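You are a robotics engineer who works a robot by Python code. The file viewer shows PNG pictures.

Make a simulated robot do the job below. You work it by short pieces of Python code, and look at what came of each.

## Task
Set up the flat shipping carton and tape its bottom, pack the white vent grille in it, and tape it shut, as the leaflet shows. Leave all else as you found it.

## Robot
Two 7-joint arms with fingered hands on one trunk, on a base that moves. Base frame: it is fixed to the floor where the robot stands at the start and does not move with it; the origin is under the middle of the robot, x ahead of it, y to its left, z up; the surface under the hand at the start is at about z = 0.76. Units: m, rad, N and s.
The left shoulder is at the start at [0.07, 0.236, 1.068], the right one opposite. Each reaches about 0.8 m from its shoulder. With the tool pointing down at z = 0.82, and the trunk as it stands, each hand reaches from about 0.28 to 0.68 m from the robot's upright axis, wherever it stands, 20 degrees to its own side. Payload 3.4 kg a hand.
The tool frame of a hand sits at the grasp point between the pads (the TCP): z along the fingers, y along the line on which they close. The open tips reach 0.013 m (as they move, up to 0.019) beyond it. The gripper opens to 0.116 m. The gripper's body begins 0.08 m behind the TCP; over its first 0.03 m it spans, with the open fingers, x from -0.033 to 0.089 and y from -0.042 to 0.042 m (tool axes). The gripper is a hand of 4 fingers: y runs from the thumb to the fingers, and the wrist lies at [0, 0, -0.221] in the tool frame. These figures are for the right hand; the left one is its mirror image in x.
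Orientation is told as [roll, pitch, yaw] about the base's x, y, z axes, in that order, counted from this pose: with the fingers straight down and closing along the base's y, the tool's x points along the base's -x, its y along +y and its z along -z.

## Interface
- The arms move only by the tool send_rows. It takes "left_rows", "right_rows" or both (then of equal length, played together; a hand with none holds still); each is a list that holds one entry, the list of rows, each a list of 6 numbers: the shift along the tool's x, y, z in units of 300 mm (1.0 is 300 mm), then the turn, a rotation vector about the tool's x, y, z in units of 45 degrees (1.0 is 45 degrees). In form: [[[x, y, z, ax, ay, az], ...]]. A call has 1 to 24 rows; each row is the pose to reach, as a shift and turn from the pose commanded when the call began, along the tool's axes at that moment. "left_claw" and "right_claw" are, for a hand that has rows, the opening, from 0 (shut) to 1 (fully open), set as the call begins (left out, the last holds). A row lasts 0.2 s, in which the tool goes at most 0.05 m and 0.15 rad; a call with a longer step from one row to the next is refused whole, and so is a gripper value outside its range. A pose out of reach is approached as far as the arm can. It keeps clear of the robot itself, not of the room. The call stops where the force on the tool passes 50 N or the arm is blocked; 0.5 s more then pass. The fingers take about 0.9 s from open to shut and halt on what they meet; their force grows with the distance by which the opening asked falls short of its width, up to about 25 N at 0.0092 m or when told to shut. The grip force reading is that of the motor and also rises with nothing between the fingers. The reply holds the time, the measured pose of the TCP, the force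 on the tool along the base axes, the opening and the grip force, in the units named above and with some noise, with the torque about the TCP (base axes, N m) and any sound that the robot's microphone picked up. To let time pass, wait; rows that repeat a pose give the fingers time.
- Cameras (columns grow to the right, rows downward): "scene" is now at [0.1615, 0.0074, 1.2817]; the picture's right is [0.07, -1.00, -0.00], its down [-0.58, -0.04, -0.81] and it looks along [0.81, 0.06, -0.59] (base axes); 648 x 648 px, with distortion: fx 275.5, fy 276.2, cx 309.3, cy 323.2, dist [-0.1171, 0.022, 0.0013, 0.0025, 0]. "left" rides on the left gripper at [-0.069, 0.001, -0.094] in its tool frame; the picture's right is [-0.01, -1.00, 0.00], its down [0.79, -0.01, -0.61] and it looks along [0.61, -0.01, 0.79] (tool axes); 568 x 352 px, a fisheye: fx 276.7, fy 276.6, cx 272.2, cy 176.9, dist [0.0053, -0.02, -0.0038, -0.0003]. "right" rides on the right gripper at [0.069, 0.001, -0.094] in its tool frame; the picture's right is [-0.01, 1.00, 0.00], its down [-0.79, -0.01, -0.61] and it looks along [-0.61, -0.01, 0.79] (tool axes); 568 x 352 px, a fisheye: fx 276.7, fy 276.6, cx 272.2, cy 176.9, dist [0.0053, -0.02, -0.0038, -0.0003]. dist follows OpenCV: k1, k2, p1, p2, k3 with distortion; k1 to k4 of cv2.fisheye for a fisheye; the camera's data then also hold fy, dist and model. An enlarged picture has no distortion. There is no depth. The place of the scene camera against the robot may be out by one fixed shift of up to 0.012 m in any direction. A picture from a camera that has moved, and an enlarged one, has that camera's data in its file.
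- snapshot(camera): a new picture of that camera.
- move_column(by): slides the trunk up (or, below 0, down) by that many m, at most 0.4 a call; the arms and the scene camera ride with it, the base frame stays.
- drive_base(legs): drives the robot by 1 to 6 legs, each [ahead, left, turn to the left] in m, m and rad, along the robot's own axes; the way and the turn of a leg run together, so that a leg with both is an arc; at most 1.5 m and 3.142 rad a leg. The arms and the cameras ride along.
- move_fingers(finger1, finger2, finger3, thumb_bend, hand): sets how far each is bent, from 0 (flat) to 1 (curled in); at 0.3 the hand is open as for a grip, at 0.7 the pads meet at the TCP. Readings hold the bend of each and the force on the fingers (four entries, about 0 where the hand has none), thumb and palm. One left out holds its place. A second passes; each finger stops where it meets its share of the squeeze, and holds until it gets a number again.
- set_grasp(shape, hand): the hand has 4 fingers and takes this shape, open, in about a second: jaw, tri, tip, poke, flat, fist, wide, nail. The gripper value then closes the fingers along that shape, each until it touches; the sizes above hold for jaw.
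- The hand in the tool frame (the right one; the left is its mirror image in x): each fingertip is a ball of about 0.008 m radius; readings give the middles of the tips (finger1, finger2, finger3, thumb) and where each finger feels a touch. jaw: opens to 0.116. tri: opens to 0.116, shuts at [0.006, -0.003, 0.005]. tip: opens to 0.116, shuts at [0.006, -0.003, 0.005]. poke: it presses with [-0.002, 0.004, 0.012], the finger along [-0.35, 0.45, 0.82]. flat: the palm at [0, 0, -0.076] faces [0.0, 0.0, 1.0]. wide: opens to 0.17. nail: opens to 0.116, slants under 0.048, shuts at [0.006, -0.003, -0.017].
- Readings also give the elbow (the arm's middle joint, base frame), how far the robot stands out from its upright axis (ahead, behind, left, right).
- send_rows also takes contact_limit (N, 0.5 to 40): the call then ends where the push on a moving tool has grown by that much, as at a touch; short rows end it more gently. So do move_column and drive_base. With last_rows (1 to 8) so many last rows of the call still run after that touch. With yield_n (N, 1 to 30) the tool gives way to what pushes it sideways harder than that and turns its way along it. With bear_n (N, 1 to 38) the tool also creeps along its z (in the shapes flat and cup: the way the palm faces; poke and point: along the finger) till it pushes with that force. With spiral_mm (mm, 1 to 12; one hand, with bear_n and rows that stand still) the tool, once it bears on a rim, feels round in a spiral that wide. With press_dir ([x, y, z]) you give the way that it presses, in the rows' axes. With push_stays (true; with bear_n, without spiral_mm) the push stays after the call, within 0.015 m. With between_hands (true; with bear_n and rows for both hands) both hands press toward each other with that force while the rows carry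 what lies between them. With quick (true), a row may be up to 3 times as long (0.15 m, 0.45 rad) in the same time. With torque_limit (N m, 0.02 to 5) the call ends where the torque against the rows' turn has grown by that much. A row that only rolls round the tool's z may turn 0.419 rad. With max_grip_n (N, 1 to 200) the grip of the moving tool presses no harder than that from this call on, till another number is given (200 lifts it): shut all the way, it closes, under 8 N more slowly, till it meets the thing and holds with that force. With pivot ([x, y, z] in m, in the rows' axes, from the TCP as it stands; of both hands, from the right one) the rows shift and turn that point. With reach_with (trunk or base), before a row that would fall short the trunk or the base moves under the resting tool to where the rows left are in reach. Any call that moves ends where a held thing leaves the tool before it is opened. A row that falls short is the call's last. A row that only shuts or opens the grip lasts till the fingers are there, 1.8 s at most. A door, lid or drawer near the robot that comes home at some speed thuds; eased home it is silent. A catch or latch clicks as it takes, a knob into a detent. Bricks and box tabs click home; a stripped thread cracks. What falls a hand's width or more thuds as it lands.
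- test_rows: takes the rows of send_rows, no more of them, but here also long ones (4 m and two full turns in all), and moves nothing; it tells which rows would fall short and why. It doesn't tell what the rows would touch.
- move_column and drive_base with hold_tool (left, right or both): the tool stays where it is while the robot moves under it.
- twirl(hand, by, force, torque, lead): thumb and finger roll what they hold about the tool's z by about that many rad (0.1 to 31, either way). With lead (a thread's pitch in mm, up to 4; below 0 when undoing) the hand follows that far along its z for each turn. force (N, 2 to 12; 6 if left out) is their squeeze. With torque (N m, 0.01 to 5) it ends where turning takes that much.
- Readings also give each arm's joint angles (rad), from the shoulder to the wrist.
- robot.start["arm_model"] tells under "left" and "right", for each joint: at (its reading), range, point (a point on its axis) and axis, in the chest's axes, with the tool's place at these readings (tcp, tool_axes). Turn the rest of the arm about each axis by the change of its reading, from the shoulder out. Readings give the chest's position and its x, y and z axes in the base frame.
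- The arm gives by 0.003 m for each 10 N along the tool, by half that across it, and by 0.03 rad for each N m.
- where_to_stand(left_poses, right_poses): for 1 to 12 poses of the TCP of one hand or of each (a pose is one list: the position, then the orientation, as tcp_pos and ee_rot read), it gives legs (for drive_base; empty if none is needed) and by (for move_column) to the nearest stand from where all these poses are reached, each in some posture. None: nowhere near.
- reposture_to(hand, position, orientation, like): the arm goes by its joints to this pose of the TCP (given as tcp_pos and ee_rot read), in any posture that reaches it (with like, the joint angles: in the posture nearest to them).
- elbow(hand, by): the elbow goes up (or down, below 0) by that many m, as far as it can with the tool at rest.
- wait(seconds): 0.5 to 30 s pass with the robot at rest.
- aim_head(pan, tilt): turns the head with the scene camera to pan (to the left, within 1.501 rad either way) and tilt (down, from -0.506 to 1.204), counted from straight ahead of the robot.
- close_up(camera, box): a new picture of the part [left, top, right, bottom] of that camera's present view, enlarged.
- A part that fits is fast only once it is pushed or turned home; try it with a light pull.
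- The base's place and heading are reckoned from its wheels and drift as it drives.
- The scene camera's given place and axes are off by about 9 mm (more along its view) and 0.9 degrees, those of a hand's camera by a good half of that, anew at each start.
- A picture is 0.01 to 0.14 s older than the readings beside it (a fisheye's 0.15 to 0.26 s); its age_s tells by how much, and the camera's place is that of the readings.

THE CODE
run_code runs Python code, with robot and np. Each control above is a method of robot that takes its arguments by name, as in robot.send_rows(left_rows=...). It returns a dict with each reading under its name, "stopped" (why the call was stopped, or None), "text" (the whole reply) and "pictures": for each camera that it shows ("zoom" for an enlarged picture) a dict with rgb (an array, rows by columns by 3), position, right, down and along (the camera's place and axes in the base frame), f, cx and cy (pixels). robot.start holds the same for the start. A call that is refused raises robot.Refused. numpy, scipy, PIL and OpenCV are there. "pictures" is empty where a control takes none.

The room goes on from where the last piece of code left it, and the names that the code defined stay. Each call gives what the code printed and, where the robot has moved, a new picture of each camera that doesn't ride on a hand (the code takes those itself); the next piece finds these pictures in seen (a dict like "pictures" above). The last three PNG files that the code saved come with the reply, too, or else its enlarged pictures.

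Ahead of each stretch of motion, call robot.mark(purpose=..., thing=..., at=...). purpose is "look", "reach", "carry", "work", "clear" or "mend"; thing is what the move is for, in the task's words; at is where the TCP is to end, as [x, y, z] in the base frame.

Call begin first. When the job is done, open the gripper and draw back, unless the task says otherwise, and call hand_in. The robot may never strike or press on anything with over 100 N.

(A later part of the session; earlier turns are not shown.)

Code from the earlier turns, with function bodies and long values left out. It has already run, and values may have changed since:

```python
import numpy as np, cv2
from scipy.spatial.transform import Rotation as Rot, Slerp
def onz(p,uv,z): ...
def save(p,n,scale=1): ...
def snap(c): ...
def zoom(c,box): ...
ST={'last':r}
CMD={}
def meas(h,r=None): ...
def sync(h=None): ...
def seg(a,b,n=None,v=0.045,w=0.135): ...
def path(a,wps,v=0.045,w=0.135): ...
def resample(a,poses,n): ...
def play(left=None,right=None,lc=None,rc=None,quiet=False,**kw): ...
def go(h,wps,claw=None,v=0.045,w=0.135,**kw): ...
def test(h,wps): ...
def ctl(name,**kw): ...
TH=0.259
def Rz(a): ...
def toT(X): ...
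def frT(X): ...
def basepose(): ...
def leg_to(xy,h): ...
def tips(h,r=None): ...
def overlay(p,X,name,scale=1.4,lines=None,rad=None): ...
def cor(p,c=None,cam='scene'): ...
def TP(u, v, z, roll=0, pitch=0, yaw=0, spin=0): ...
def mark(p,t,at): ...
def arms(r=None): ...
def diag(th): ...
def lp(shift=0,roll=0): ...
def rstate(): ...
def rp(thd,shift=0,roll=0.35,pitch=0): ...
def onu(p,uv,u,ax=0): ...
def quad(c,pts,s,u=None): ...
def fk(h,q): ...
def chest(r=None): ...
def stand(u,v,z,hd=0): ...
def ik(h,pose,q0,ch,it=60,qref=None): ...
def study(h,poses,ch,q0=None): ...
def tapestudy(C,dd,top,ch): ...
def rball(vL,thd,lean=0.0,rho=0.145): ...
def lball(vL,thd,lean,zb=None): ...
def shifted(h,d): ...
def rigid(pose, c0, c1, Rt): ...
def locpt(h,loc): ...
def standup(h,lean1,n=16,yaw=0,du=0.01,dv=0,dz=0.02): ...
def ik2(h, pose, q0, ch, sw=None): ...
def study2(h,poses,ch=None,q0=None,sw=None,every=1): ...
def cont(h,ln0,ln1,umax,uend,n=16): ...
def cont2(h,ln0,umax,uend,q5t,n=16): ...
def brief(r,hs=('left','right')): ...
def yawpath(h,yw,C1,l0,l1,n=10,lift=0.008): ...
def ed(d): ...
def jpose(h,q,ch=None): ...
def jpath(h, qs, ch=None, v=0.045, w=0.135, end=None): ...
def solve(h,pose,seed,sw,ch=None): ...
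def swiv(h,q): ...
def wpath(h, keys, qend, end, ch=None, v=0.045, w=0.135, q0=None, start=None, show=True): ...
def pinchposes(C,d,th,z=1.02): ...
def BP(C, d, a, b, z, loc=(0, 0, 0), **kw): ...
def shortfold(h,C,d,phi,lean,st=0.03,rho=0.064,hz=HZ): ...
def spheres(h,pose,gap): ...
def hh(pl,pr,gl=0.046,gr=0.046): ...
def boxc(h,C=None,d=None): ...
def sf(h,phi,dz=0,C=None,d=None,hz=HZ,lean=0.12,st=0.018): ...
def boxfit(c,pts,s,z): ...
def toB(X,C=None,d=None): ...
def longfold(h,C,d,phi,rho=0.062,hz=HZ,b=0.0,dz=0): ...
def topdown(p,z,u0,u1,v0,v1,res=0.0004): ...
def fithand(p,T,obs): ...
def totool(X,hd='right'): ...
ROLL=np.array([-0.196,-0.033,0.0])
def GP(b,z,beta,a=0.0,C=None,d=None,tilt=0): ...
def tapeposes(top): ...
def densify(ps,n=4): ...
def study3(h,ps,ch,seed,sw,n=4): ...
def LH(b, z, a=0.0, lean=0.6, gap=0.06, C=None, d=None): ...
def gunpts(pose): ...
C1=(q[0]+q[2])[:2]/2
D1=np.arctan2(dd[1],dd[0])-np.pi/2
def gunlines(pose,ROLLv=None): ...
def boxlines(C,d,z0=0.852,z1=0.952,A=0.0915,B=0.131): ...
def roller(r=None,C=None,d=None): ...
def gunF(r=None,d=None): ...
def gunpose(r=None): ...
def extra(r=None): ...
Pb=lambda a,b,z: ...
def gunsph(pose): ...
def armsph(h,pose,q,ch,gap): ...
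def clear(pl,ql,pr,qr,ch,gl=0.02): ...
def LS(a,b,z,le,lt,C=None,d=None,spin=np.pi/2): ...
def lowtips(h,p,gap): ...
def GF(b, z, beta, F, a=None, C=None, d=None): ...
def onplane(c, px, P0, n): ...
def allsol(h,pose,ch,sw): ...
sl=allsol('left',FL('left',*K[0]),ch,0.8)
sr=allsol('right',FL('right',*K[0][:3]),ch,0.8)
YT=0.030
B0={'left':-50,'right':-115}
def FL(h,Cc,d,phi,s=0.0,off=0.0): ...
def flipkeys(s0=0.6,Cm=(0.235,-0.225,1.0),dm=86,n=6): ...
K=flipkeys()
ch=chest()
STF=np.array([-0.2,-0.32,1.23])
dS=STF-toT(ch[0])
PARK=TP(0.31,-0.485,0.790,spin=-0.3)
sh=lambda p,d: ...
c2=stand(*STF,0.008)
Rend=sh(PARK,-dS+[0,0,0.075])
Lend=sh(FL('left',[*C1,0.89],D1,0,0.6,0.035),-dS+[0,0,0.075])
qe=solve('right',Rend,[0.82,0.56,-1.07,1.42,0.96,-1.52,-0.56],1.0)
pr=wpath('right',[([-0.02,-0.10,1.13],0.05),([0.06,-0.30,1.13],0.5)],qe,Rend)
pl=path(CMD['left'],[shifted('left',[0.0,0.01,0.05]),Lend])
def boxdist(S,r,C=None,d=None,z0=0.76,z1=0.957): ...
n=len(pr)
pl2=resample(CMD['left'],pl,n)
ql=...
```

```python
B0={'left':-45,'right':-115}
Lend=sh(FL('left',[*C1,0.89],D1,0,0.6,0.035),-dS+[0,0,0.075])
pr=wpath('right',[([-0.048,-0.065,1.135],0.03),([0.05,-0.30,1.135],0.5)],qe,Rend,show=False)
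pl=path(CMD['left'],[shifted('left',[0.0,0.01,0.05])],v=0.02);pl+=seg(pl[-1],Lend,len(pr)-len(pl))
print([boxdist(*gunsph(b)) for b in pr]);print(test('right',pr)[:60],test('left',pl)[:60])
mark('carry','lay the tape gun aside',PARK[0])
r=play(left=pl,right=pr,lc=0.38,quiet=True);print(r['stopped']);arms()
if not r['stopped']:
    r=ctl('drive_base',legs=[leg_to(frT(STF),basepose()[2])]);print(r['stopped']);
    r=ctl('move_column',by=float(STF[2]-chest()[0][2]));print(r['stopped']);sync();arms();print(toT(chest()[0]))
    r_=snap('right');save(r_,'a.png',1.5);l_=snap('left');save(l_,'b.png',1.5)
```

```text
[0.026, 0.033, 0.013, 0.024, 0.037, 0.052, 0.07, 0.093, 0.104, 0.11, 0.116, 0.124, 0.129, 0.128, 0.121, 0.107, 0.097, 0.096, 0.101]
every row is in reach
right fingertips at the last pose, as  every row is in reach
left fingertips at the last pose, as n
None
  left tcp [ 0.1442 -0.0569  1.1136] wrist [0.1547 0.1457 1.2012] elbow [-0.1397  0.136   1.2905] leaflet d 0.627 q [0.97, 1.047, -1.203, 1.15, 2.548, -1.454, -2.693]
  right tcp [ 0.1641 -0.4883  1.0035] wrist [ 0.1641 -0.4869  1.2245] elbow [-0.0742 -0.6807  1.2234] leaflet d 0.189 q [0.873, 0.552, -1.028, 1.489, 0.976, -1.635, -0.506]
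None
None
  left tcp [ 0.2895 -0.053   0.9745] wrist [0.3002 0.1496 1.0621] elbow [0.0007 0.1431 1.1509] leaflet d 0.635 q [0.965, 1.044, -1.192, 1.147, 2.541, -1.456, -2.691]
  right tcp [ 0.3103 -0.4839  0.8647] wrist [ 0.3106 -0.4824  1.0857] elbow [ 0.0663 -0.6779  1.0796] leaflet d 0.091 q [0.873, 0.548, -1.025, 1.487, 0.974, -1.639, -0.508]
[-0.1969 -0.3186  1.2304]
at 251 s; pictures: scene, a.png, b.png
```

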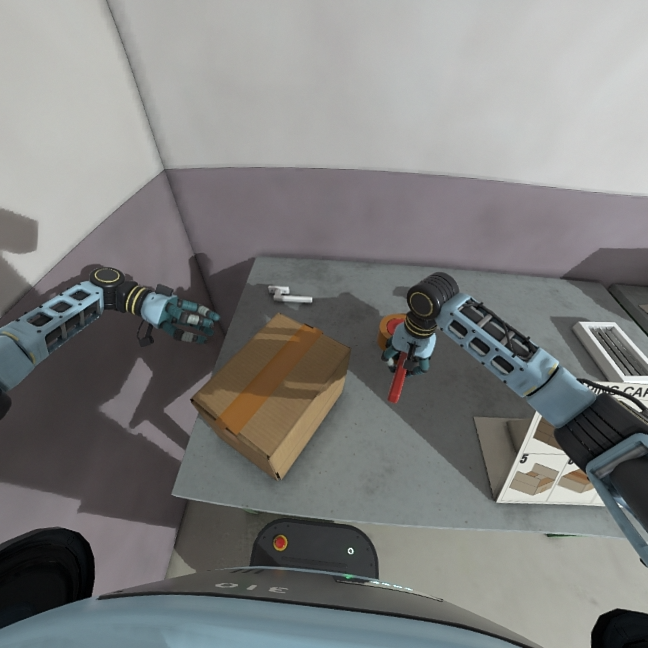

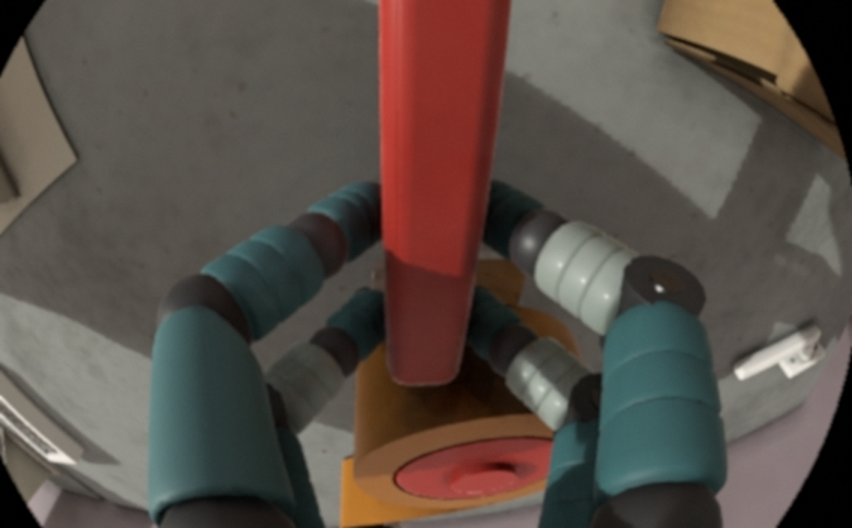

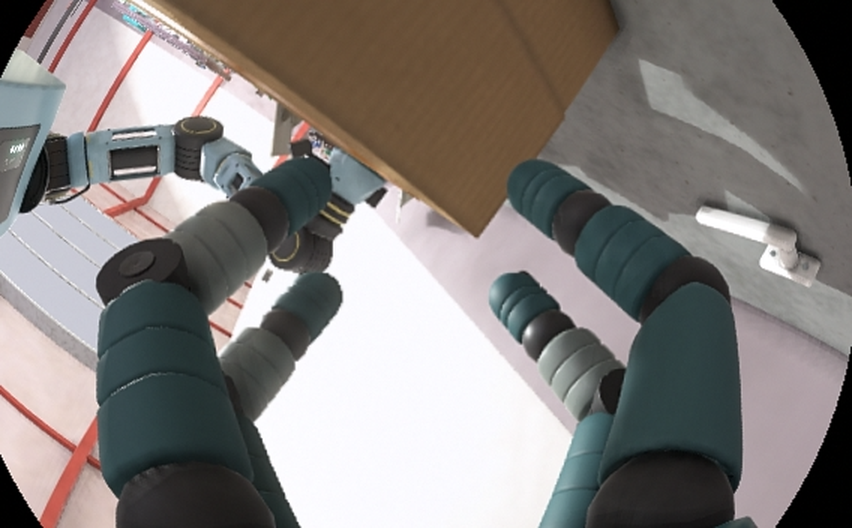

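```python
Z=zoom('scene',[180,300,370,490]);Zc=cor(Z);save(Z,'a.png',1.4)
overlay(Zc,[frT([C1[0],C1[1],0.952])],'b.png',1.4,lines=boxlines(C1,D1))
pr=path(CMD['right'],[sh(PARK,[0,0,0.018])],v=0.03)
pl=seg(CMD['left'],FL('left',[*C1,0.888],D1,0,0.6,0.03),len(pr)+1);pr+=[sh(PARK,[0,0,0.010])]
r=play(left=pl,right=pr,quiet=True);print(r['stopped'],r['right_contact_force'])
r=go('right',[sh(PARK,[0,0,-0.003])],v=0.005,contact_limit=8,quiet=True);print(r['stopped'],r['right_contact_force'],r['right_ft_torque']);arms()
r_=snap('right');save(r_,'c.png',1.6)
```

```text
None [-1.5, 0.5, -3.4]
None [-2.0, 0.3, 3.1] [0.01, -0.19, -0.04]
  left tcp [ 0.2851 -0.0578  0.8936] wrist [0.2964 0.1449 0.9809] elbow [0.0166 0.1128 1.103 ] leaflet d 0.637 q [0.789, 0.864, -1.045, 0.915, 2.409, -1.492, -2.829]
  right tcp [ 0.3093 -0.483   0.7892] wrist [ 0.3053 -0.4841  1.0102] elbow [ 0.0583 -0.6643  1.0618] leaflet d 0.087 q [0.787, 0.496, -1.073, 1.332, 0.895, -1.449, -0.562]
at 253 s; pictures: scene, a.png, b.png, c.png
```

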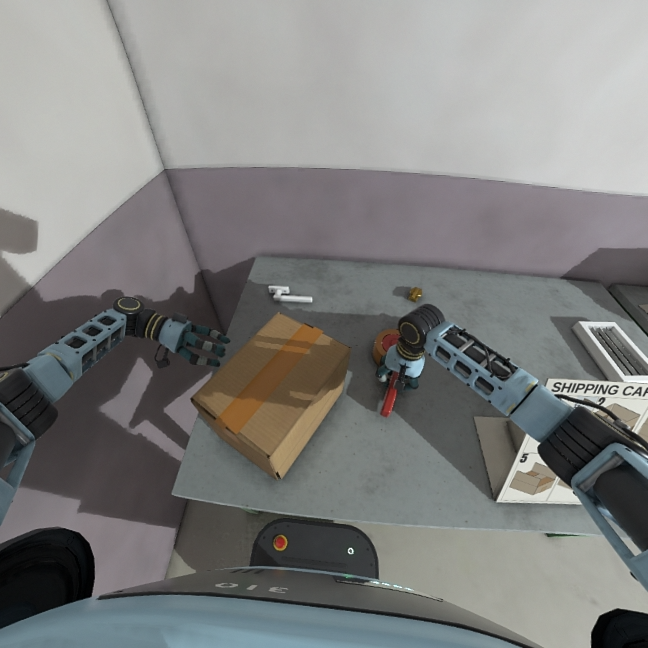

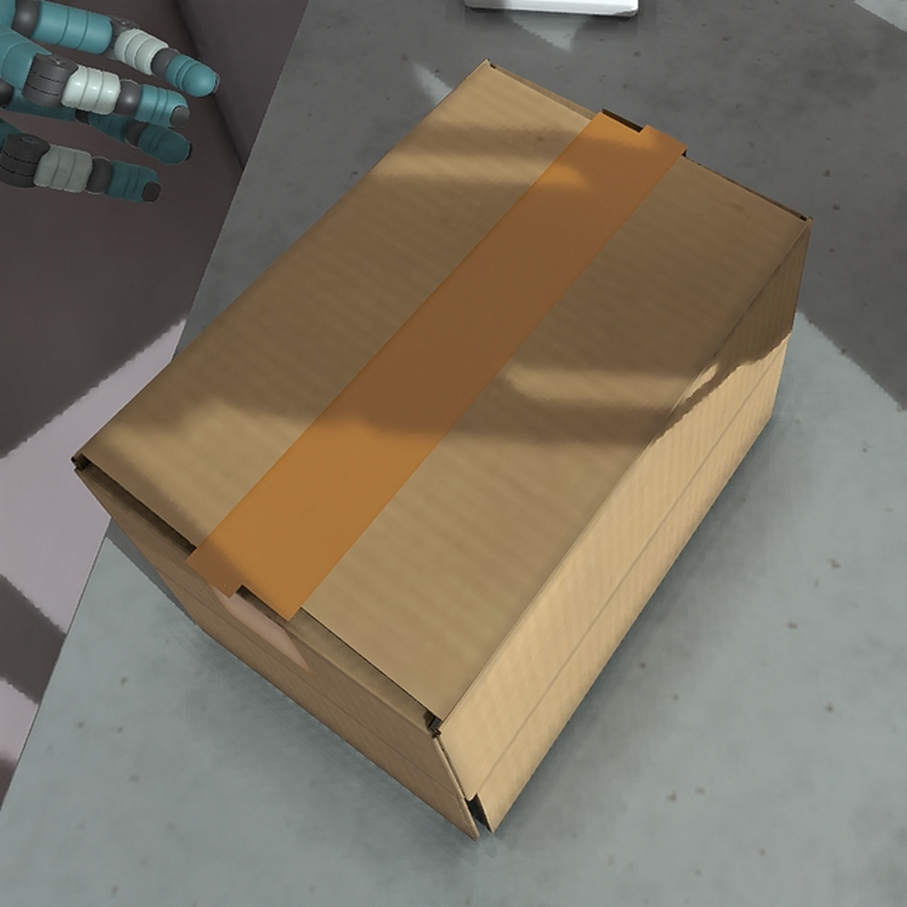

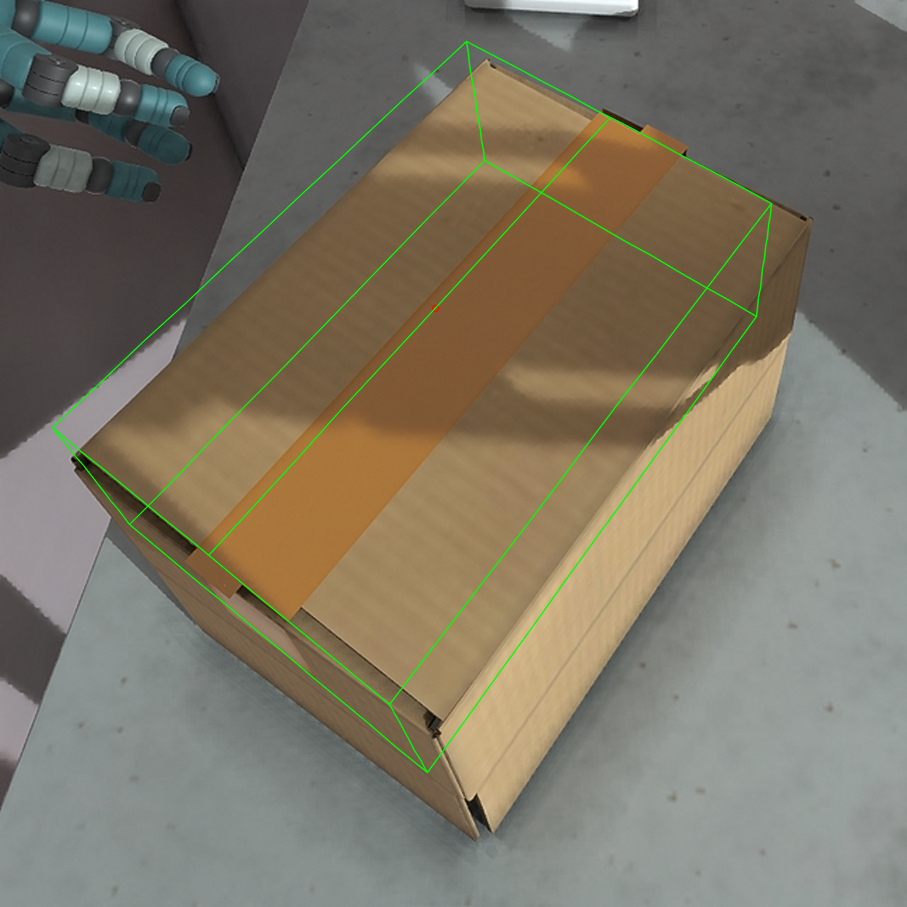

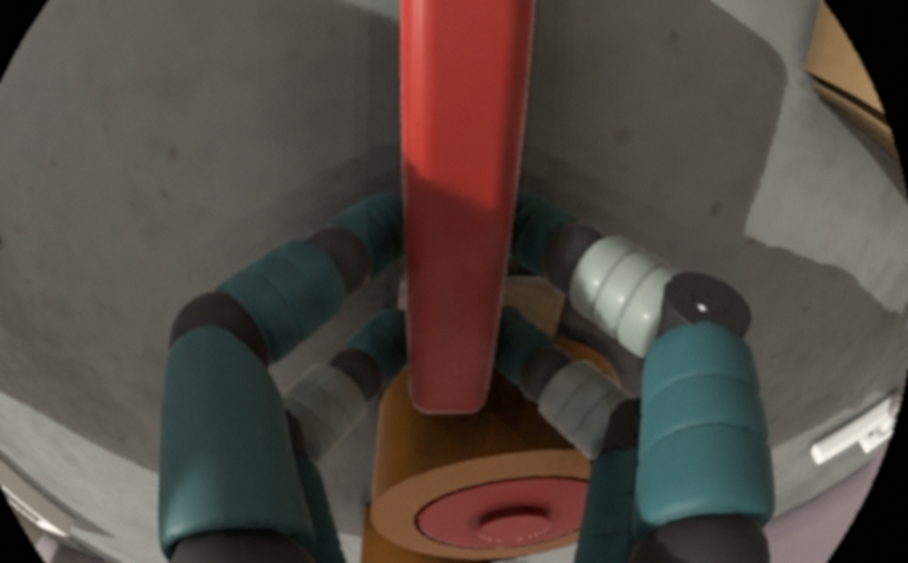

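```python
q=boxfit(Zc,[[438,735],[812,221],[487,59],[73,461]],1.4,0.952)
s=snap('scene');sc=cor(s)
Za=zoom('scene',[250,270,330,350]);save(Za,'a.png',1.2);Za=cor(Za)
Zb=zoom('scene',[450,400,560,510]);save(Zb,'b.png',1.2);Zb=cor(Zb)
print(toT(onz(sc,np.array([[474,417],[497,502],[414,294],[172,494],[256,257]]),0.762)))
```

```text
[[ 0.0511 -0.229   0.952 ]
 [ 0.2801 -0.3554  0.952 ]
 [ 0.3655 -0.1898  0.952 ]
 [ 0.1346 -0.0641  0.952 ]] [0.2616 0.1863 0.2628] [-28.9083  62.7267 151.4305] [ 0.2083 -0.2094  0.952 ]
[[ 0.2344 -0.6842  0.762 ]
 [ 0.0442 -0.6902  0.762 ]
 [ 0.668  -0.5913  0.762 ]
 [-0.0071  0.0006  0.762 ]
 [ 0.8265  0.0046  0.762 ]]
at 253 s; pictures: a.png, b.png
```

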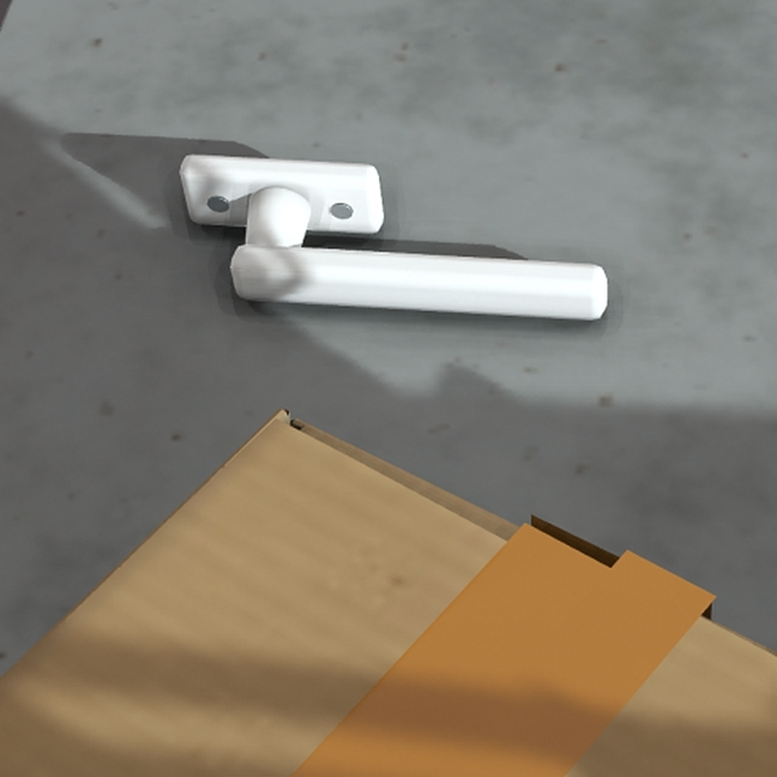

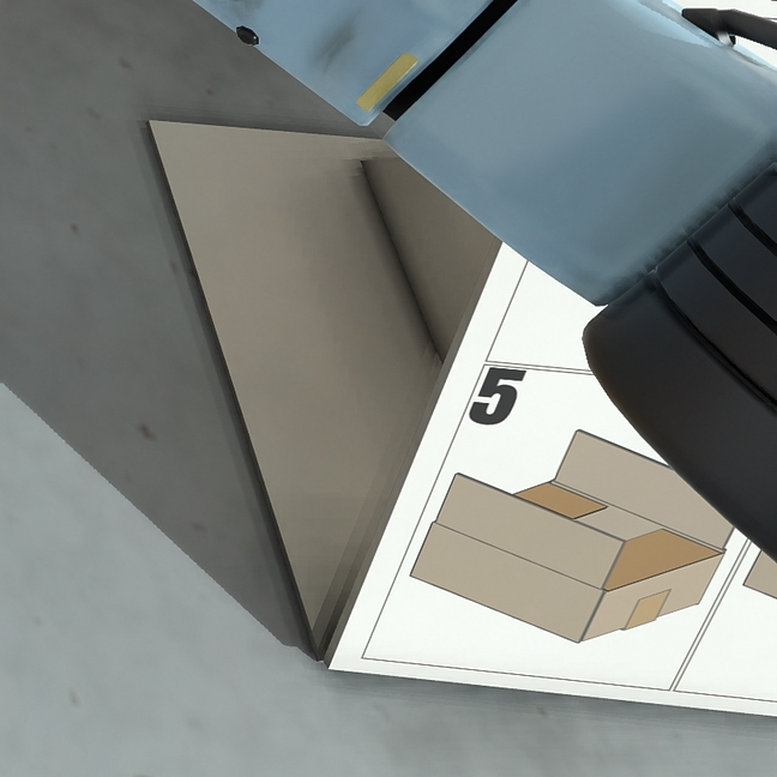

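```python
C1=np.array([0.2083,-0.2094]);D1=np.radians(61.3);PARKm=meas('right')
ch=chest();Rs=FL('right',[*C1,0.888],D1,0,0,0.02)
qe=solve('right',Rs,[0.4,0.7,-1.2,2,0.9,0.4,-2.5],1.2)
up=sh(PARKm,[0,0,0.05]);q1=solve('right',up,ST['last']['right_joint angles'],1.1)
pr=wpath('right',[([0.24,-0.44,0.90],0.3),([0.15,-0.385,0.905],0.7)],qe,Rs,q0=q1,start=up)
G,rg=gunsph(PARKm)
for p in pr:
    A,ra=spheres('right',p,0.044);print(boxdist(A,ra),round((np.linalg.norm(A[:,None]-G[None],axis=2)-ra[:,None]-rg[None]).min(),3),round((A[:,2]-ra).min(),3),end=' | ')
```

```text
right solve err 0.000 [ 0.23  0.89 -1.29  1.89  0.69  0.46 -2.18] el [-0.08 -0.75  1.04] wr [ 0.04 -0.51  0.89]
right solve err 0.000 [ 0.87  0.55 -1.08  1.43  0.97 -1.54 -0.52] el [ 0.07 -0.67  1.08] wr [ 0.31 -0.48  1.06]
r [ 0.275 -0.462  0.87 ] dir [ 0.27  0.27 -0.93] q [ 0.61  0.82 -0.93  1.91  0.93 -1.24 -0.77] el [ 0.   -0.74  1.07] wr [ 0.22 -0.52  1.07] dL 0.100
r [ 0.24 -0.44  0.9 ] dir [ 0.41  0.48 -0.78] q [ 0.3   0.97 -0.73  2.17  0.89 -0.94 -1.02] el [-0.06 -0.77  1.07] wr [ 0.15 -0.55  1.07] dL 0.124
r [ 0.195 -0.413  0.903] dir [ 0.48  0.66 -0.58] q [-0.07  1.03 -0.59  2.27  0.83 -0.54 -1.35] el [-0.12 -0.78  1.07] wr [ 0.09 -0.56  1.03] dL 0.144
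r [ 0.15  -0.385  0.905] dir [ 0.52  0.77 -0.36] q [-0.28  1.04 -0.63  2.28  0.77 -0.14 -1.68] el [-0.15 -0.78  1.08] wr [ 0.03 -0.56  0.98] dL 0.165
r [ 0.149 -0.352  0.897] dir [ 0.52  0.83 -0.18] q [-0.01  1.   -0.98  2.11  0.73  0.16 -1.93] el [-0.12 -0.77  1.06] wr [ 0.03 -0.54  0.94] dL 0.158
r [ 0.148 -0.319  0.888] dir [0.48 0.88 0.  ] q [ 0.23  0.89 -1.29  1.89  0.69  0.46 -2.18] el [-0.08 -0.75  1.04] wr [ 0.04 -0.51  0.89] dL 0.147
18 rows every row is in reach
right 
0.063 0.029 0.827 | 0.062 0.031 0.831 | 0.064 0.035 0.836 | 0.058 0.039 0.842 | 0.058 0.045 0.849 | 0.054 0.051 0.857 | 0.054 0.06 0.865 | 0.055 0.061 0.867 | 0.057 0.061 0.867 | 0.059 0.065 0.868 | 0.061 0.073 0.869 | 0.063 0.084 0.858 | 0.061 0.093 0.846 | 0.053 0.093 0.834 | 0.044 0.094 0.824 | 0.035 0.087 0.815 | 0.026 0.076 0.807 | 0.017 0.068 0.8 |
at 253 s; pictures: scene
```

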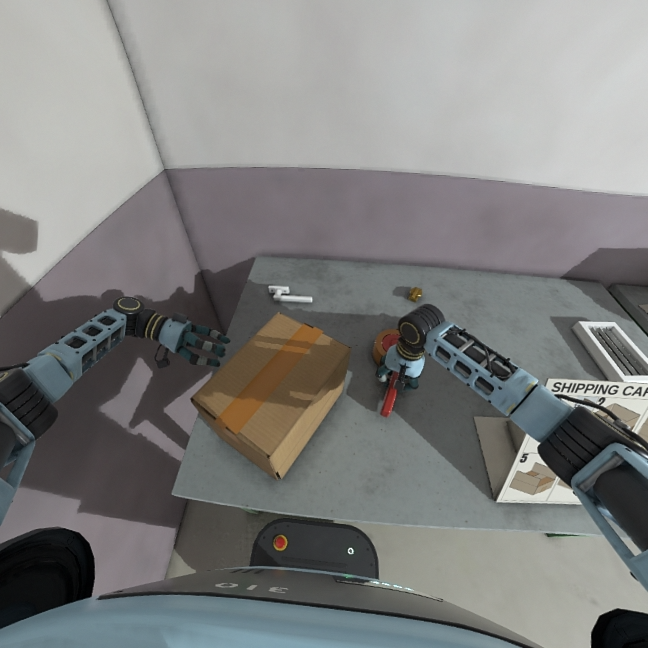

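```python
ZO={'left':0.007,'right':0.0}
def FL(h,Cc,d,phi,s=0.0,off=0.0):
    e,t=ed(d);be=np.radians(B0[h]+phi);Z_=np.array([0,0,1.]);f=np.radians(phi)
    Cc=np.array(Cc,float)+ZO[h]*(np.cos(f)*Z_-np.sin(f)*t);xr=np.cos(be)*t+np.sin(be)*Z_;y=np.cross(e,xr)
    if h=='right': return frT(Cc-e*(0.0925+0.0135+off)),Rz(TH)@np.array([xr,y,e]).T
    R=np.array([-xr,y,-e]).T;P=Cc+e*(0.0925+0.0135+off)
    n=y*np.sign(y@t);piv=Cc+e*(0.0925+0.009+off)+n*YT;Rs=Rot.from_rotvec(np.cross(e,n)*s).as_matrix()
    return frT(piv+Rs@(P-piv)),Rz(TH)@Rs@R
ZG=0.887
mark('clear','let go of the tape gun',up[0])
r=play(right=[CMD['right']],rc=0.38,quiet=True)
mark('reach','the carton, to turn it over',FL('right',[*C1,ZG],D1,0,0,0)[0])
pr2=seg(CMD['right'],up,2)+pr+[FL('right',[*C1,ZG],D1,0,0,0.005)]
pl=seg(CMD['left'],FL('left',[*C1,ZG],D1,0,0.6,0.005),len(pr2))
r=play(left=pl,right=pr2,lc=0.38,rc=0.38,quiet=True);print(r['stopped']);arms()
for h in ('left','right'): print(np.round(toB(toT(tips(h))),4),r[h+'_contact_force'])
Z=zoom('scene',[170,290,430,550]);save(Z,'a.png',1.4)
r_=snap('right');save(r_,'b.png',1.5);l_=snap('left');save(l_,'c.png',1.5)
```

```text
None
  left tcp [ 0.2637 -0.094   0.899 ] wrist [0.2744 0.1084 0.9871] elbow [-0.0129  0.1259  1.0983] leaflet d 0.597 q [0.665, 0.944, -0.965, 1.196, 2.382, -1.349, -2.728]
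  right tcp [ 0.1521 -0.3055  0.886 ] wrist [ 0.0468 -0.4997  0.8862] elbow [-0.1413 -0.7133  1.0046] leaflet d 0.166 q [-0.147, 0.679, -0.815, 1.871, -0.251, 0.363, -1.445]
[[ 0.1055  0.035   0.9011]
 [ 0.1062  0.0093  0.9276]
 [ 0.1402 -0.0257  0.8935]
 [ 0.1405  0.0008  0.8662]] [-0.5, 0.0, -1.0]
[[-0.1079  0.0224  0.8551]
 [-0.1073  0.0382  0.8905]
 [-0.1064 -0.016   0.9154]
 [-0.1061 -0.0311  0.8824]] [-0.1, -0.9, 0.3]
at 260 s; pictures: scene, a.png, b.png, c.png
```

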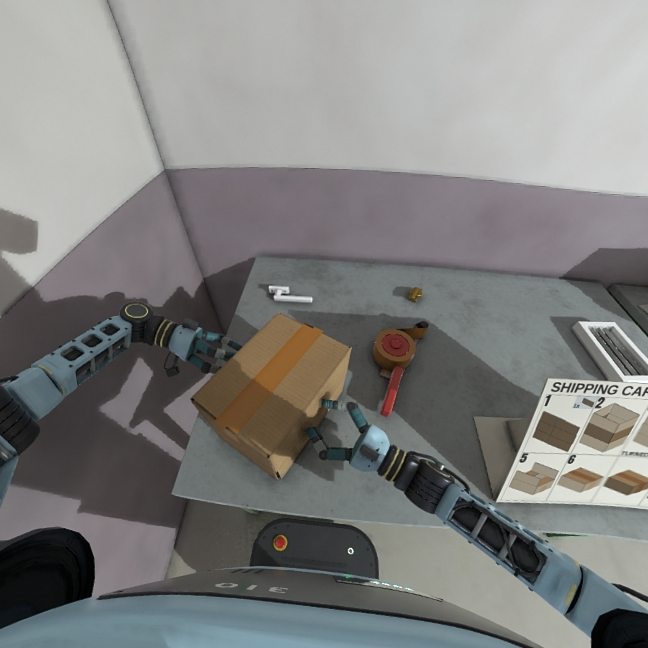

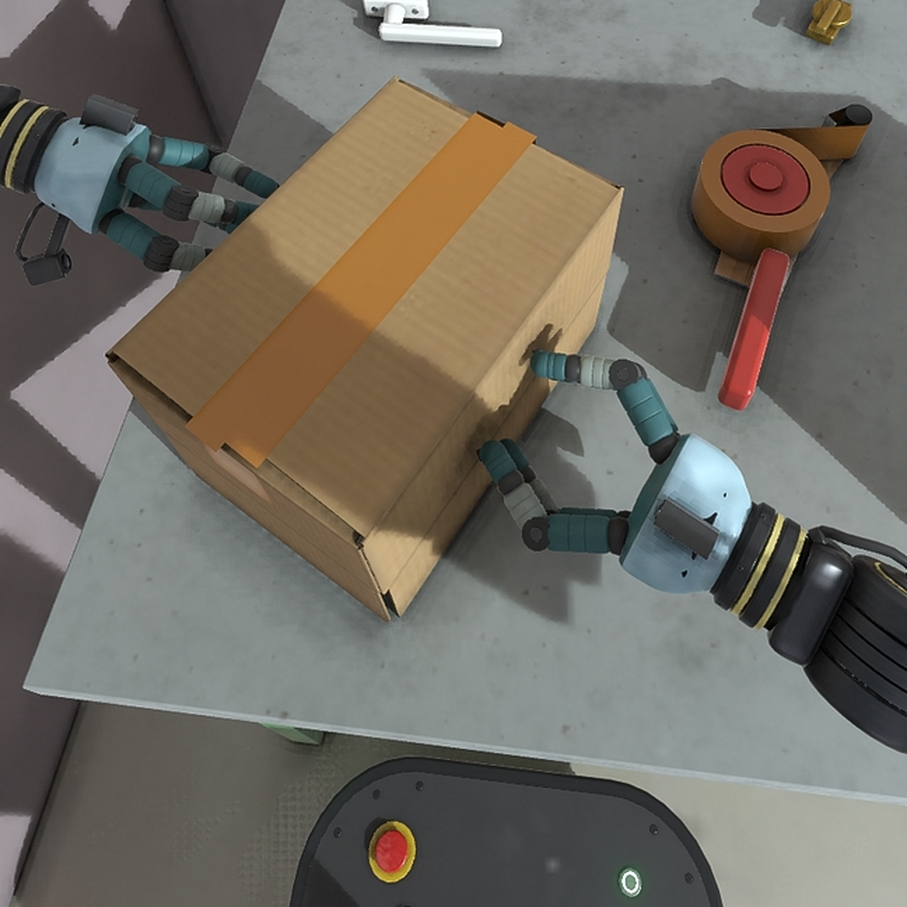

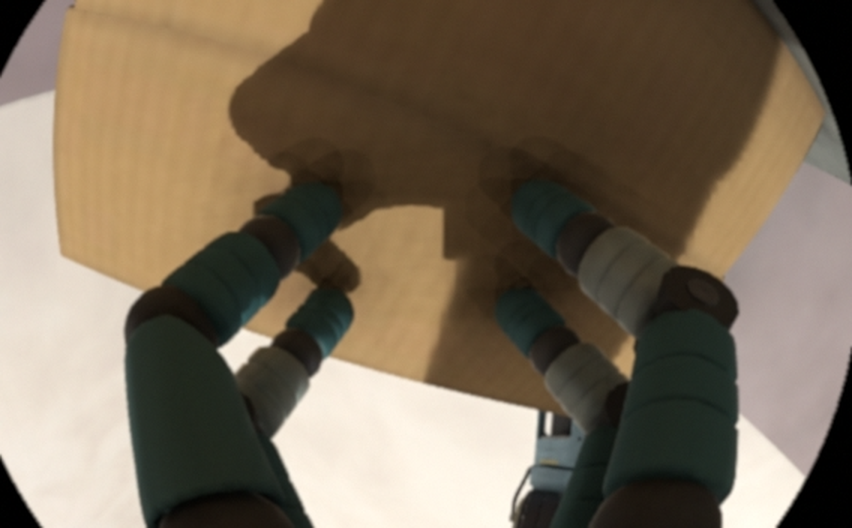

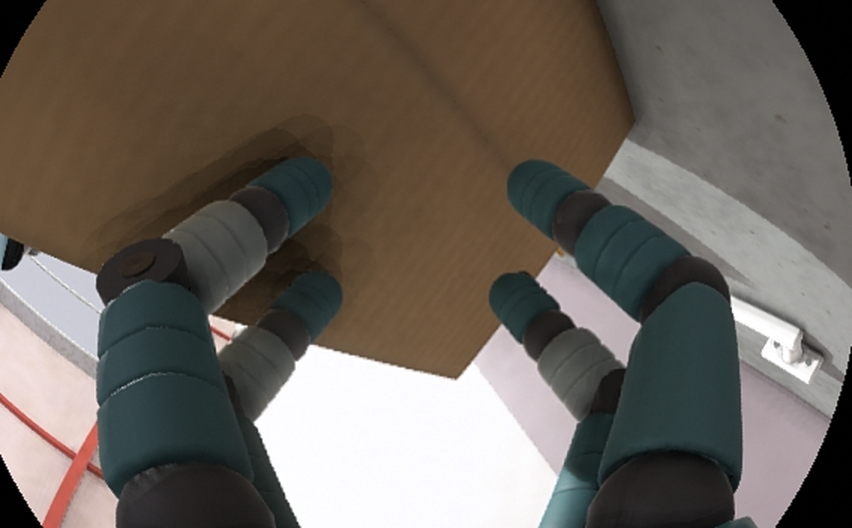

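```python
CM=np.array([0.232,-0.22,1.02]);DM=np.radians(84);CF=np.array([0.218,-0.195]);DF=np.radians(62)
def lift_keys(n=10):
    K=[]
    for k in np.linspace(0,1,n+1)[1:]:
        m=np.clip((k-0.1)/0.8,0,1)
        K.append(([*(C1+(CM[:2]-C1)*m),ZG+(CM[2]-ZG)*k**1.1],D1+(DM-D1)*m,0,0.6*(1-np.clip((k-0.15)/0.85,0,1))))
    return K
def turn_keys(n=12): return [(CM,DM,180*k/n,0) for k in range(1,n+1)]
def down_keys(n=10,z=0.84):
    K=[]
    for k in np.linspace(0,1,n+1)[1:]:
        m=np.clip((k-0.1)/0.8,0,1)
        K.append(([*(CM[:2]+(CF-CM[:2])*m),CM[2]+(z-CM[2])*k],DM+(DF-DM)*m,180,0.6*np.clip(k/0.85,0,1)))
    return K
K=lift_keys()+turn_keys()+down_keys(z=0.825)
print(swiv('right',np.array(ST['last']['right_joint angles'])),swiv('left',np.array(ST['last']['left_joint angles'])))
study2('left',[FL('left',*k) for k in K],every=3)
for sw in (0.55,0.8,1.1):study2('right',[FL('right',*k) for k in K],sw=sw,every=3)
for h in ('left','right'):
    ps=[FL(h,*k) for k in K];print(test(h,ps[1::2])[:300])
```

```text
0.7474086296556068 1.4175792631851174
l 2 tcp [ 0.257 -0.1    0.933] err 0.000 sw 1.42 q [ 0.64  1.   -0.92  1.29  2.45 -1.34 -2.65] el [-0.02  0.14  1.11] wr [0.27 0.11 1.01] dL 0.587
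l 5 tcp [ 0.25  -0.105  0.972] err 0.000 sw 1.42 q [ 0.62  1.02 -0.9   1.33  2.59 -1.38 -2.63] el [-0.03  0.14  1.11] wr [0.26 0.11 1.02] dL 0.578
l 8 tcp [ 0.243 -0.112  1.013] err 0.000 sw 1.42 q [ 0.59  1.05 -0.87  1.39  2.74 -1.4  -2.61] el [-0.03  0.15  1.11] wr [0.26 0.11 1.02] dL 0.568
l 11 tcp [ 0.247 -0.115  1.026] err 0.000 sw 1.42 q [ 0.68  1.02 -0.94  1.33  2.79 -1.47 -2.09] el [-0.02  0.14  1.11] wr [0.27 0.11 1.03] dL 0.565
l 14 tcp [ 0.25  -0.115  1.022] err 0.000 sw 1.42 q [ 0.69  1.   -0.96  1.3   2.79 -1.48 -1.32] el [-0.02  0.14  1.11] wr [0.27 0.1  1.02] dL 0.565
l 17 tcp [ 0.249 -0.115  1.016] err 0.000 sw 1.42 q [ 0.69  1.   -0.96  1.29  2.78 -1.48 -0.54] el [-0.02  0.14  1.11] wr [0.27 0.1  1.02] dL 0.565
l 20 tcp [ 0.245 -0.115  1.013] err 0.000 sw 1.42 q [ 0.66  1.   -0.94  1.3   2.78 -1.48  0.24] el [-0.02  0.14  1.11] wr [0.27 0.11 1.01] dL 0.565
l 23 tcp [ 0.246 -0.108  0.975] err 0.000 sw 1.42 q [ 0.59  1.   -0.89  1.29  2.67 -1.42  0.48] el [-0.03  0.14  1.1 ] wr [0.26 0.11 1.  ] dL 0.575
l 26 tcp [ 0.257 -0.096  0.918] err 0.000 sw 1.42 q [ 0.63  0.93 -0.94  1.14  2.53 -1.42  0.41] el [-0.01  0.12  1.09] wr [0.27 0.12 0.97] dL 0.592
l 29 tcp [ 0.267 -0.086  0.862] err 0.000 sw 1.42 q [ 0.66  0.85 -0.98  1.    2.4  -1.38  0.31] el [-0.    0.11  1.08] wr [0.27 0.12 0.95] dL 0.610
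l 31 tcp [ 0.27  -0.085  0.824] err 0.000 sw 1.42 q [ 0.71  0.71 -1.04  0.74  2.37 -1.44  0.18] el [0.02 0.08 1.07] wr [0.28 0.12 0.91] dL 0.617
r 2 tcp [ 0.173 -0.31   0.922] err 0.000 sw 0.55 q [-0.24  0.51 -0.51  1.92 -1.07  0.57 -0.67] el [-0.16 -0.68  0.99] wr [ 0.09 -0.51  0.92] dL 0.157
r 5 tcp [ 0.197 -0.319  0.963] err 0.000 sw 0.55 q [-0.11  0.47 -0.39  1.9  -1.22  0.82 -0.4 ] el [-0.13 -0.67  0.98] wr [ 0.14 -0.53  0.96] dL 0.130
r 8 tcp [ 0.221 -0.325  1.005] err 0.000 sw 0.55 q [ 0.08  0.44 -0.35  1.83 -1.21  1.04 -0.25] el [-0.08 -0.66  0.98] wr [ 0.2  -0.55  1.01] dL 0.108
r 11 tcp [ 0.221 -0.325  1.02 ] err 0.000 sw 0.55 q [ 0.09  0.45 -0.35  1.86 -1.23  1.03  0.32] el [-0.08 -0.66  0.98] wr [ 0.2  -0.55  1.02] dL 0.110
r 14 tcp [ 0.221 -0.325  1.02 ] err 0.000 sw 0.55 q [ 0.09  0.45 -0.35  1.86 -1.23  1.03  1.11] el [-0.08 -0.66  0.98] wr [ 0.2  -0.55  1.02] dL 0.110
r 17 tcp [ 0.221 -0.325  1.02 ] err 0.000 sw 0.55 q [ 0.09  0.45 -0.35  1.86 -1.23  1.03  1.89] el [-0.08 -0.66  0.98] wr [ 0.2  -0.55  1.02] dL 0.110
r 20 tcp [ 0.221 -0.325  1.02 ] err 0.000 sw 0.55 q [ 0.09  0.45 -0.35  1.86 -1.23  1.03  2.68] el [-0.08 -0.66  0.98] wr [ 0.2  -0.55  1.02] dL 0.110
r 23 tcp [ 0.214 -0.322  0.981] err 0.000 sw 0.55 q [ 0.02  0.44 -0.38  1.82 -1.21  0.97  2.81] el [-0.1  -0.66  0.98] wr [ 0.18 -0.54  0.98] dL 0.114
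r 26 tcp [ 0.194 -0.309  0.922] err 0.000 sw 0.55 q [-0.12  0.46 -0.48  1.8  -1.12  0.75  2.56] el [-0.13 -0.66  0.98] wr [ 0.13 -0.52  0.92] dL 0.137
r 29 tcp [ 0.175 -0.294  0.864] err 0.000 sw 0.55 q [-0.15  0.48 -0.66  1.68 -0.74  0.54  2.09] el [-0.14 -0.66  0.98] wr [ 0.08 -0.49  0.86] dL 0.160
r 31 tcp [ 0.168 -0.289  0.825] err 0.000 sw 0.55 q [-0.11  0.45 -0.76  1.53 -0.46  0.54  1.78] el [-0.14 -0.66  0.98] wr [ 0.06 -0.48  0.83] dL 0.165
r 2 tcp [ 0.173 -0.31   0.922] err 0.000 sw 0.80 q [-0.09  0.69 -0.72  1.92 -0.67  0.42 -0.93] el [-0.13 -0.71  1.01] wr [ 0.09 -0.51  0.92] dL 0.148
r 5 tcp [ 0.197 -0.319  0.963] err 0.000 sw 0.80 q [ 0.01  0.66 -0.59  1.9  -0.96  0.65 -0.53] el [-0.1  -0.71  1.  ] wr [ 0.14 -0.53  0.96] dL 0.121
r 8 tcp [ 0.221 -0.325  1.005] err 0.000 sw 0.80 q [ 0.19  0.63 -0.55  1.83 -0.99  0.87 -0.36] el [-0.06 -0.7   1.01] wr [ 0.2  -0.55  1.01] dL 0.097
r 11 tcp [ 0.221 -0.325  1.02 ] err 0.000 sw 0.80 q [ 0.19  0.64 -0.54  1.86 -1.01  0.86  0.22] el [-0.06 -0.71  1.01] wr [ 0.2  -0.55  1.02] dL 0.099
r 14 tcp [ 0.221 -0.325  1.02 ] err 0.000 sw 0.80 q [ 0.19  0.64 -0.54  1.86 -1.01  0.86  1.01] el [-0.06 -0.71  1.01] wr [ 0.2  -0.55  1.02] dL 0.099
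r 17 tcp [ 0.221 -0.325  1.02 ] err 0.000 sw 0.80 q [ 0.19  0.64 -0.54  1.86 -1.01  0.86  1.79] el [-0.06 -0.71  1.01] wr [ 0.2  -0.55  1.02] dL 0.099
r 20 tcp [ 0.221 -0.325  1.02 ] err 0.000 sw 0.80 q [ 0.19  0.64 -0.54  1.86 -1.01  0.86  2.58] el [-0.06 -0.71  1.01] wr [ 0.2  -0.55  1.02] dL 0.099
r 23 tcp [ 0.214 -0.322  0.981] err 0.000 sw 0.80 q [ 0.13  0.63 -0.57  1.82 -0.97  0.8   2.7 ] el [-0.08 -0.7   1.01] wr [ 0.18 -0.54  0.98] dL 0.103
r 26 tcp [ 0.194 -0.309  0.922] err 0.000 sw 0.80 q [ 0.01  0.63 -0.69  1.8  -0.82  0.59  2.39] el [-0.1 -0.7  1. ] wr [ 0.13 -0.52  0.92] dL 0.125
r 29 tcp [ 0.175 -0.294  0.864] err 0.000 sw 0.80 q [ 0.01  0.61 -0.9   1.68 -0.28  0.45  1.77] el [-0.11 -0.69  0.99] wr [ 0.08 -0.49  0.86] dL 0.148
r 31 tcp [ 0.168 -0.289  0.825] err 0.000 sw 0.80 q [ 0.05  0.56 -1.02  1.53  0.01  0.51  1.46] el [-0.1  -0.68  0.99] wr [ 0.06 -0.48  0.83] dL 0.152
r 2 tcp [ 0.173 -0.31   0.922] err 0.000 sw 1.10 q [ 0.19  0.85 -1.07  1.92  0.07  0.35 -1.53] el [-0.08 -0.74  1.04] wr [ 0.09 -0.51  0.92] dL 0.136
r 5 tcp [ 0.197 -0.319  0.963] err 0.000 sw 1.10 q [ 0.24  0.84 -0.91  1.9  -0.49  0.49 -0.85] el [-0.06 -0.74  1.04] wr [ 0.14 -0.53  0.96] dL 0.110
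r 8 tcp [ 0.221 -0.325  1.005] err 0.000 sw 1.10 q [ 0.4   0.82 -0.86  1.83 -0.63  0.7  -0.58] el [-0.03 -0.74  1.05] wr [ 0.2  -0.55  1.01] dL 0.086
r 11 tcp [ 0.221 -0.325  1.02 ] err 0.000 sw 1.10 q [ 0.41  0.83 -0.85  1.86 -0.65  0.69 -0.  ] el [-0.03 -0.74  1.06] wr [ 0.2  -0.55  1.02] dL 0.089
r 14 tcp [ 0.221 -0.325  1.02 ] err 0.000 sw 1.10 q [ 0.41  0.83 -0.85  1.86 -0.65  0.69  0.78] el [-0.03 -0.74  1.06] wr [ 0.2  -0.55  1.02] dL 0.089
r 17 tcp [ 0.221 -0.325  1.02 ] err 0.000 sw 1.10 q [ 0.41  0.83 -0.85  1.86 -0.65  0.69  1.57] el [-0.03 -0.74  1.06] wr [ 0.2  -0.55  1.02] dL 0.089
r 20 tcp [ 0.221 -0.325  1.02 ] err 0.000 sw 1.10 q [ 0.41  0.83 -0.85  1.86 -0.65  0.69  2.35] el [-0.03 -0.74  1.06] wr [ 0.2  -0.55  1.02] dL 0.089
r 23 tcp [ 0.214 -0.322  0.981] err 0.000 sw 1.10 q [ 0.35  0.81 -0.89  1.82 -0.59  0.64  2.46] el [-0.04 -0.74  1.05] wr [ 0.18 -0.54  0.98] dL 0.092
r 26 tcp [ 0.194 -0.309  0.922] err 0.000 sw 1.10 q [ 0.26  0.79 -1.02  1.8  -0.29  0.47  2.02] el [-0.06 -0.73  1.03] wr [ 0.13 -0.52  0.92] dL 0.113
r 29 tcp [ 0.175 -0.294  0.864] err 0.000 sw 1.10 q [ 0.27  0.73 -1.25  1.68  0.37  0.46  1.28] el [-0.06 -0.72  1.02] wr [ 0.08 -0.49  0.86] dL 0.133
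r 31 tcp [ 0.168 -0.289  0.825] err 0.000 sw 1.10 q [ 0.3   0.65 -1.36  1.53  0.56  0.56  1.08] el [-0.06 -0.7   1.01] wr [ 0.06 -0.48  0.83] dL 0.137
left hand would fall short: row 11, 12, 13, 14, 15, 16 (row 11: joint 6, 7 at its end (1 is at the shoulder); short by 0.001 m and 2.199 rad; another posture of the arm reaches the last pose; with reach_with the robot looks for a place from which the rows are in reach)
left fingertips at the last po
every row is in reach
right fingertips at the last pose, as now bent (base frame): [[0.532, -0.05, 0.854], [0.548, -0.054, 0.82], [0.495, -0.04, 0.795], [0.479, -0.038, 0.828]]
at 260 s; pictures: scene
```

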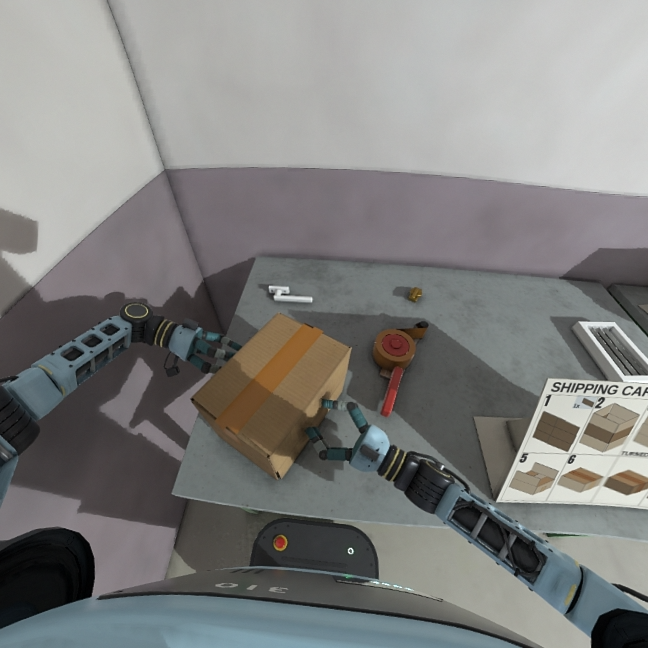

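```python
CM=np.array([0.232,-0.22,0.995])
mark('work','turn the carton upright',FL('right',CM,DM,90)[0])
n=4
r=play(left=[FL('left',[*C1,ZG],D1,0,0.6,0.001)]+[FL('left',[*C1,ZG],D1,0,0.6,-0.002)]*(n-1),right=[FL('right',[*C1,ZG],D1,0,0,0.001)]+[FL('right',[*C1,ZG],D1,0,0,-0.002)]*(n-1),bear_n=7,between_hands=True,quiet=True)
def st2():
    r=ST['last'];print('t',r['clock'],r['stopped'])
    for h in ('left','right'): print(' ',h,'F',np.round(Rz(-TH)@np.array(r[h+'_contact_force']),1),'ff',r[h+'_finger forces'],'q',r[h+'_joint angles'])
    extra()
st2()
for h in ('left','right'): print(np.round(toB(toT(tips(h))),4))
e,t=ed(D1)
OFF={h:float((1 if h=='left' else -1)*(toT(meas(h)[0])-toT(FL(h,[*C1,ZG],D1,0,0.6,0)[0]))@e) for h in ('left','right')};print(OFF)
```

```text
t 261.7 None
  left F [ 3.7  9.8 -0.2] ff [4.5, 6.3, 0.1, 0.1, 0.0, 0.0] q [0.651, 0.951, -0.958, 1.222, 2.382, -1.335, -2.721]
  right F [-3.8 -9.   0.7] ff [2.0, 2.3, 4.9, 0.0, 1.4, 0.0] q [-0.134, 0.665, -0.82, 1.861, -0.257, 0.358, -1.442]
  | left_mean force: [1.0, 11.04, 2.07]
  | right_mean force: [-1.78, -10.47, 0.89]
[[ 0.1016  0.0344  0.9004]
 [ 0.1027  0.0067  0.9274]
 [ 0.1345 -0.0262  0.8939]
 [ 0.1347  0.0002  0.8666]]
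[[-0.1007  0.0199  0.8551]
 [-0.1012  0.0354  0.8898]
 [-0.1013 -0.0203  0.9154]
 [-0.1017 -0.0346  0.8804]]
{'left': 7.681438151757881e-05, 'right': 0.0002822566836010617}
at 262 s; pictures: scene
```

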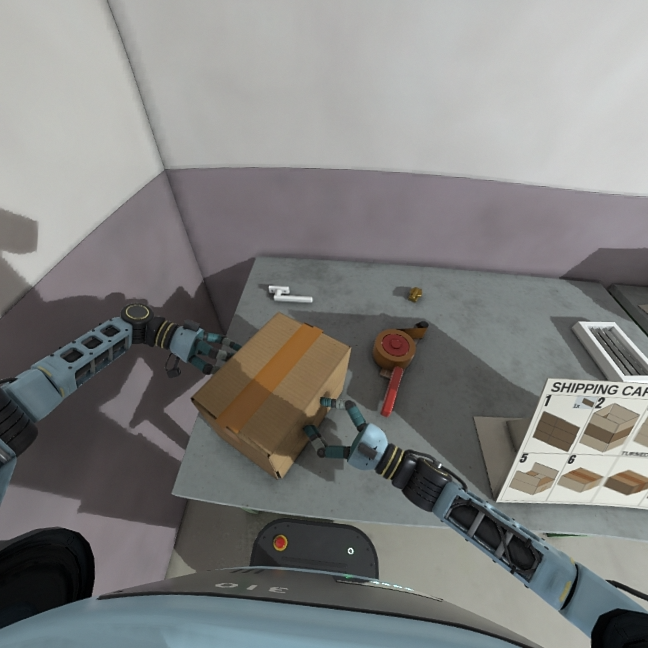

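```python
K=lift_keys(10)
r=play(left=[FL('left',*k) for k in K],right=[FL('right',*k) for k in K],bear_n=7,between_hands=True,quiet=True);st2();arms()
print([np.round(toT(meas(h)[0])-toT(FL(h,*K[-1])[0]),4) for h in ('left','right')])
Z=zoom('scene',[150,250,430,530]);save(Z,'a.png',1.4)
l_=snap('left');save(l_,'b.png',1.5)
```

```text
t 264.3 None
  left F [ 0.2  2.3 -0.9] ff [2.3, 0.0, 0.0, 0.0, 0.1, 0.1] q [0.555, 0.969, -0.803, 1.306, 2.697, -1.497, -2.62]
  right F [-0.2 -2.1 -0.6] ff [0.0, 2.4, 0.1, 0.1, 0.1, 0.1] q [0.583, 0.908, -1.127, 1.824, -0.335, 0.642, -0.817]
  left tcp [ 0.2426 -0.1136  1.0021] wrist [0.2652 0.1062 1.0032] elbow [-0.027   0.1326  1.0949] leaflet d 0.567 q [0.555, 0.969, -0.803, 1.306, 2.697, -1.497, -2.62]
  right tcp [ 0.2201 -0.3266  0.9961] wrist [ 0.1971 -0.5464  0.9957] elbow [-0.0149 -0.7532  1.0781] leaflet d 0.080 q [0.583, 0.908, -1.127, 1.824, -0.335, 0.642, -0.817]
[array([-0.0005,  0.001 ,  0.0001]), array([-0.0008, -0.0011,  0.0011])]
at 265 s; pictures: scene, a.png, b.png
```

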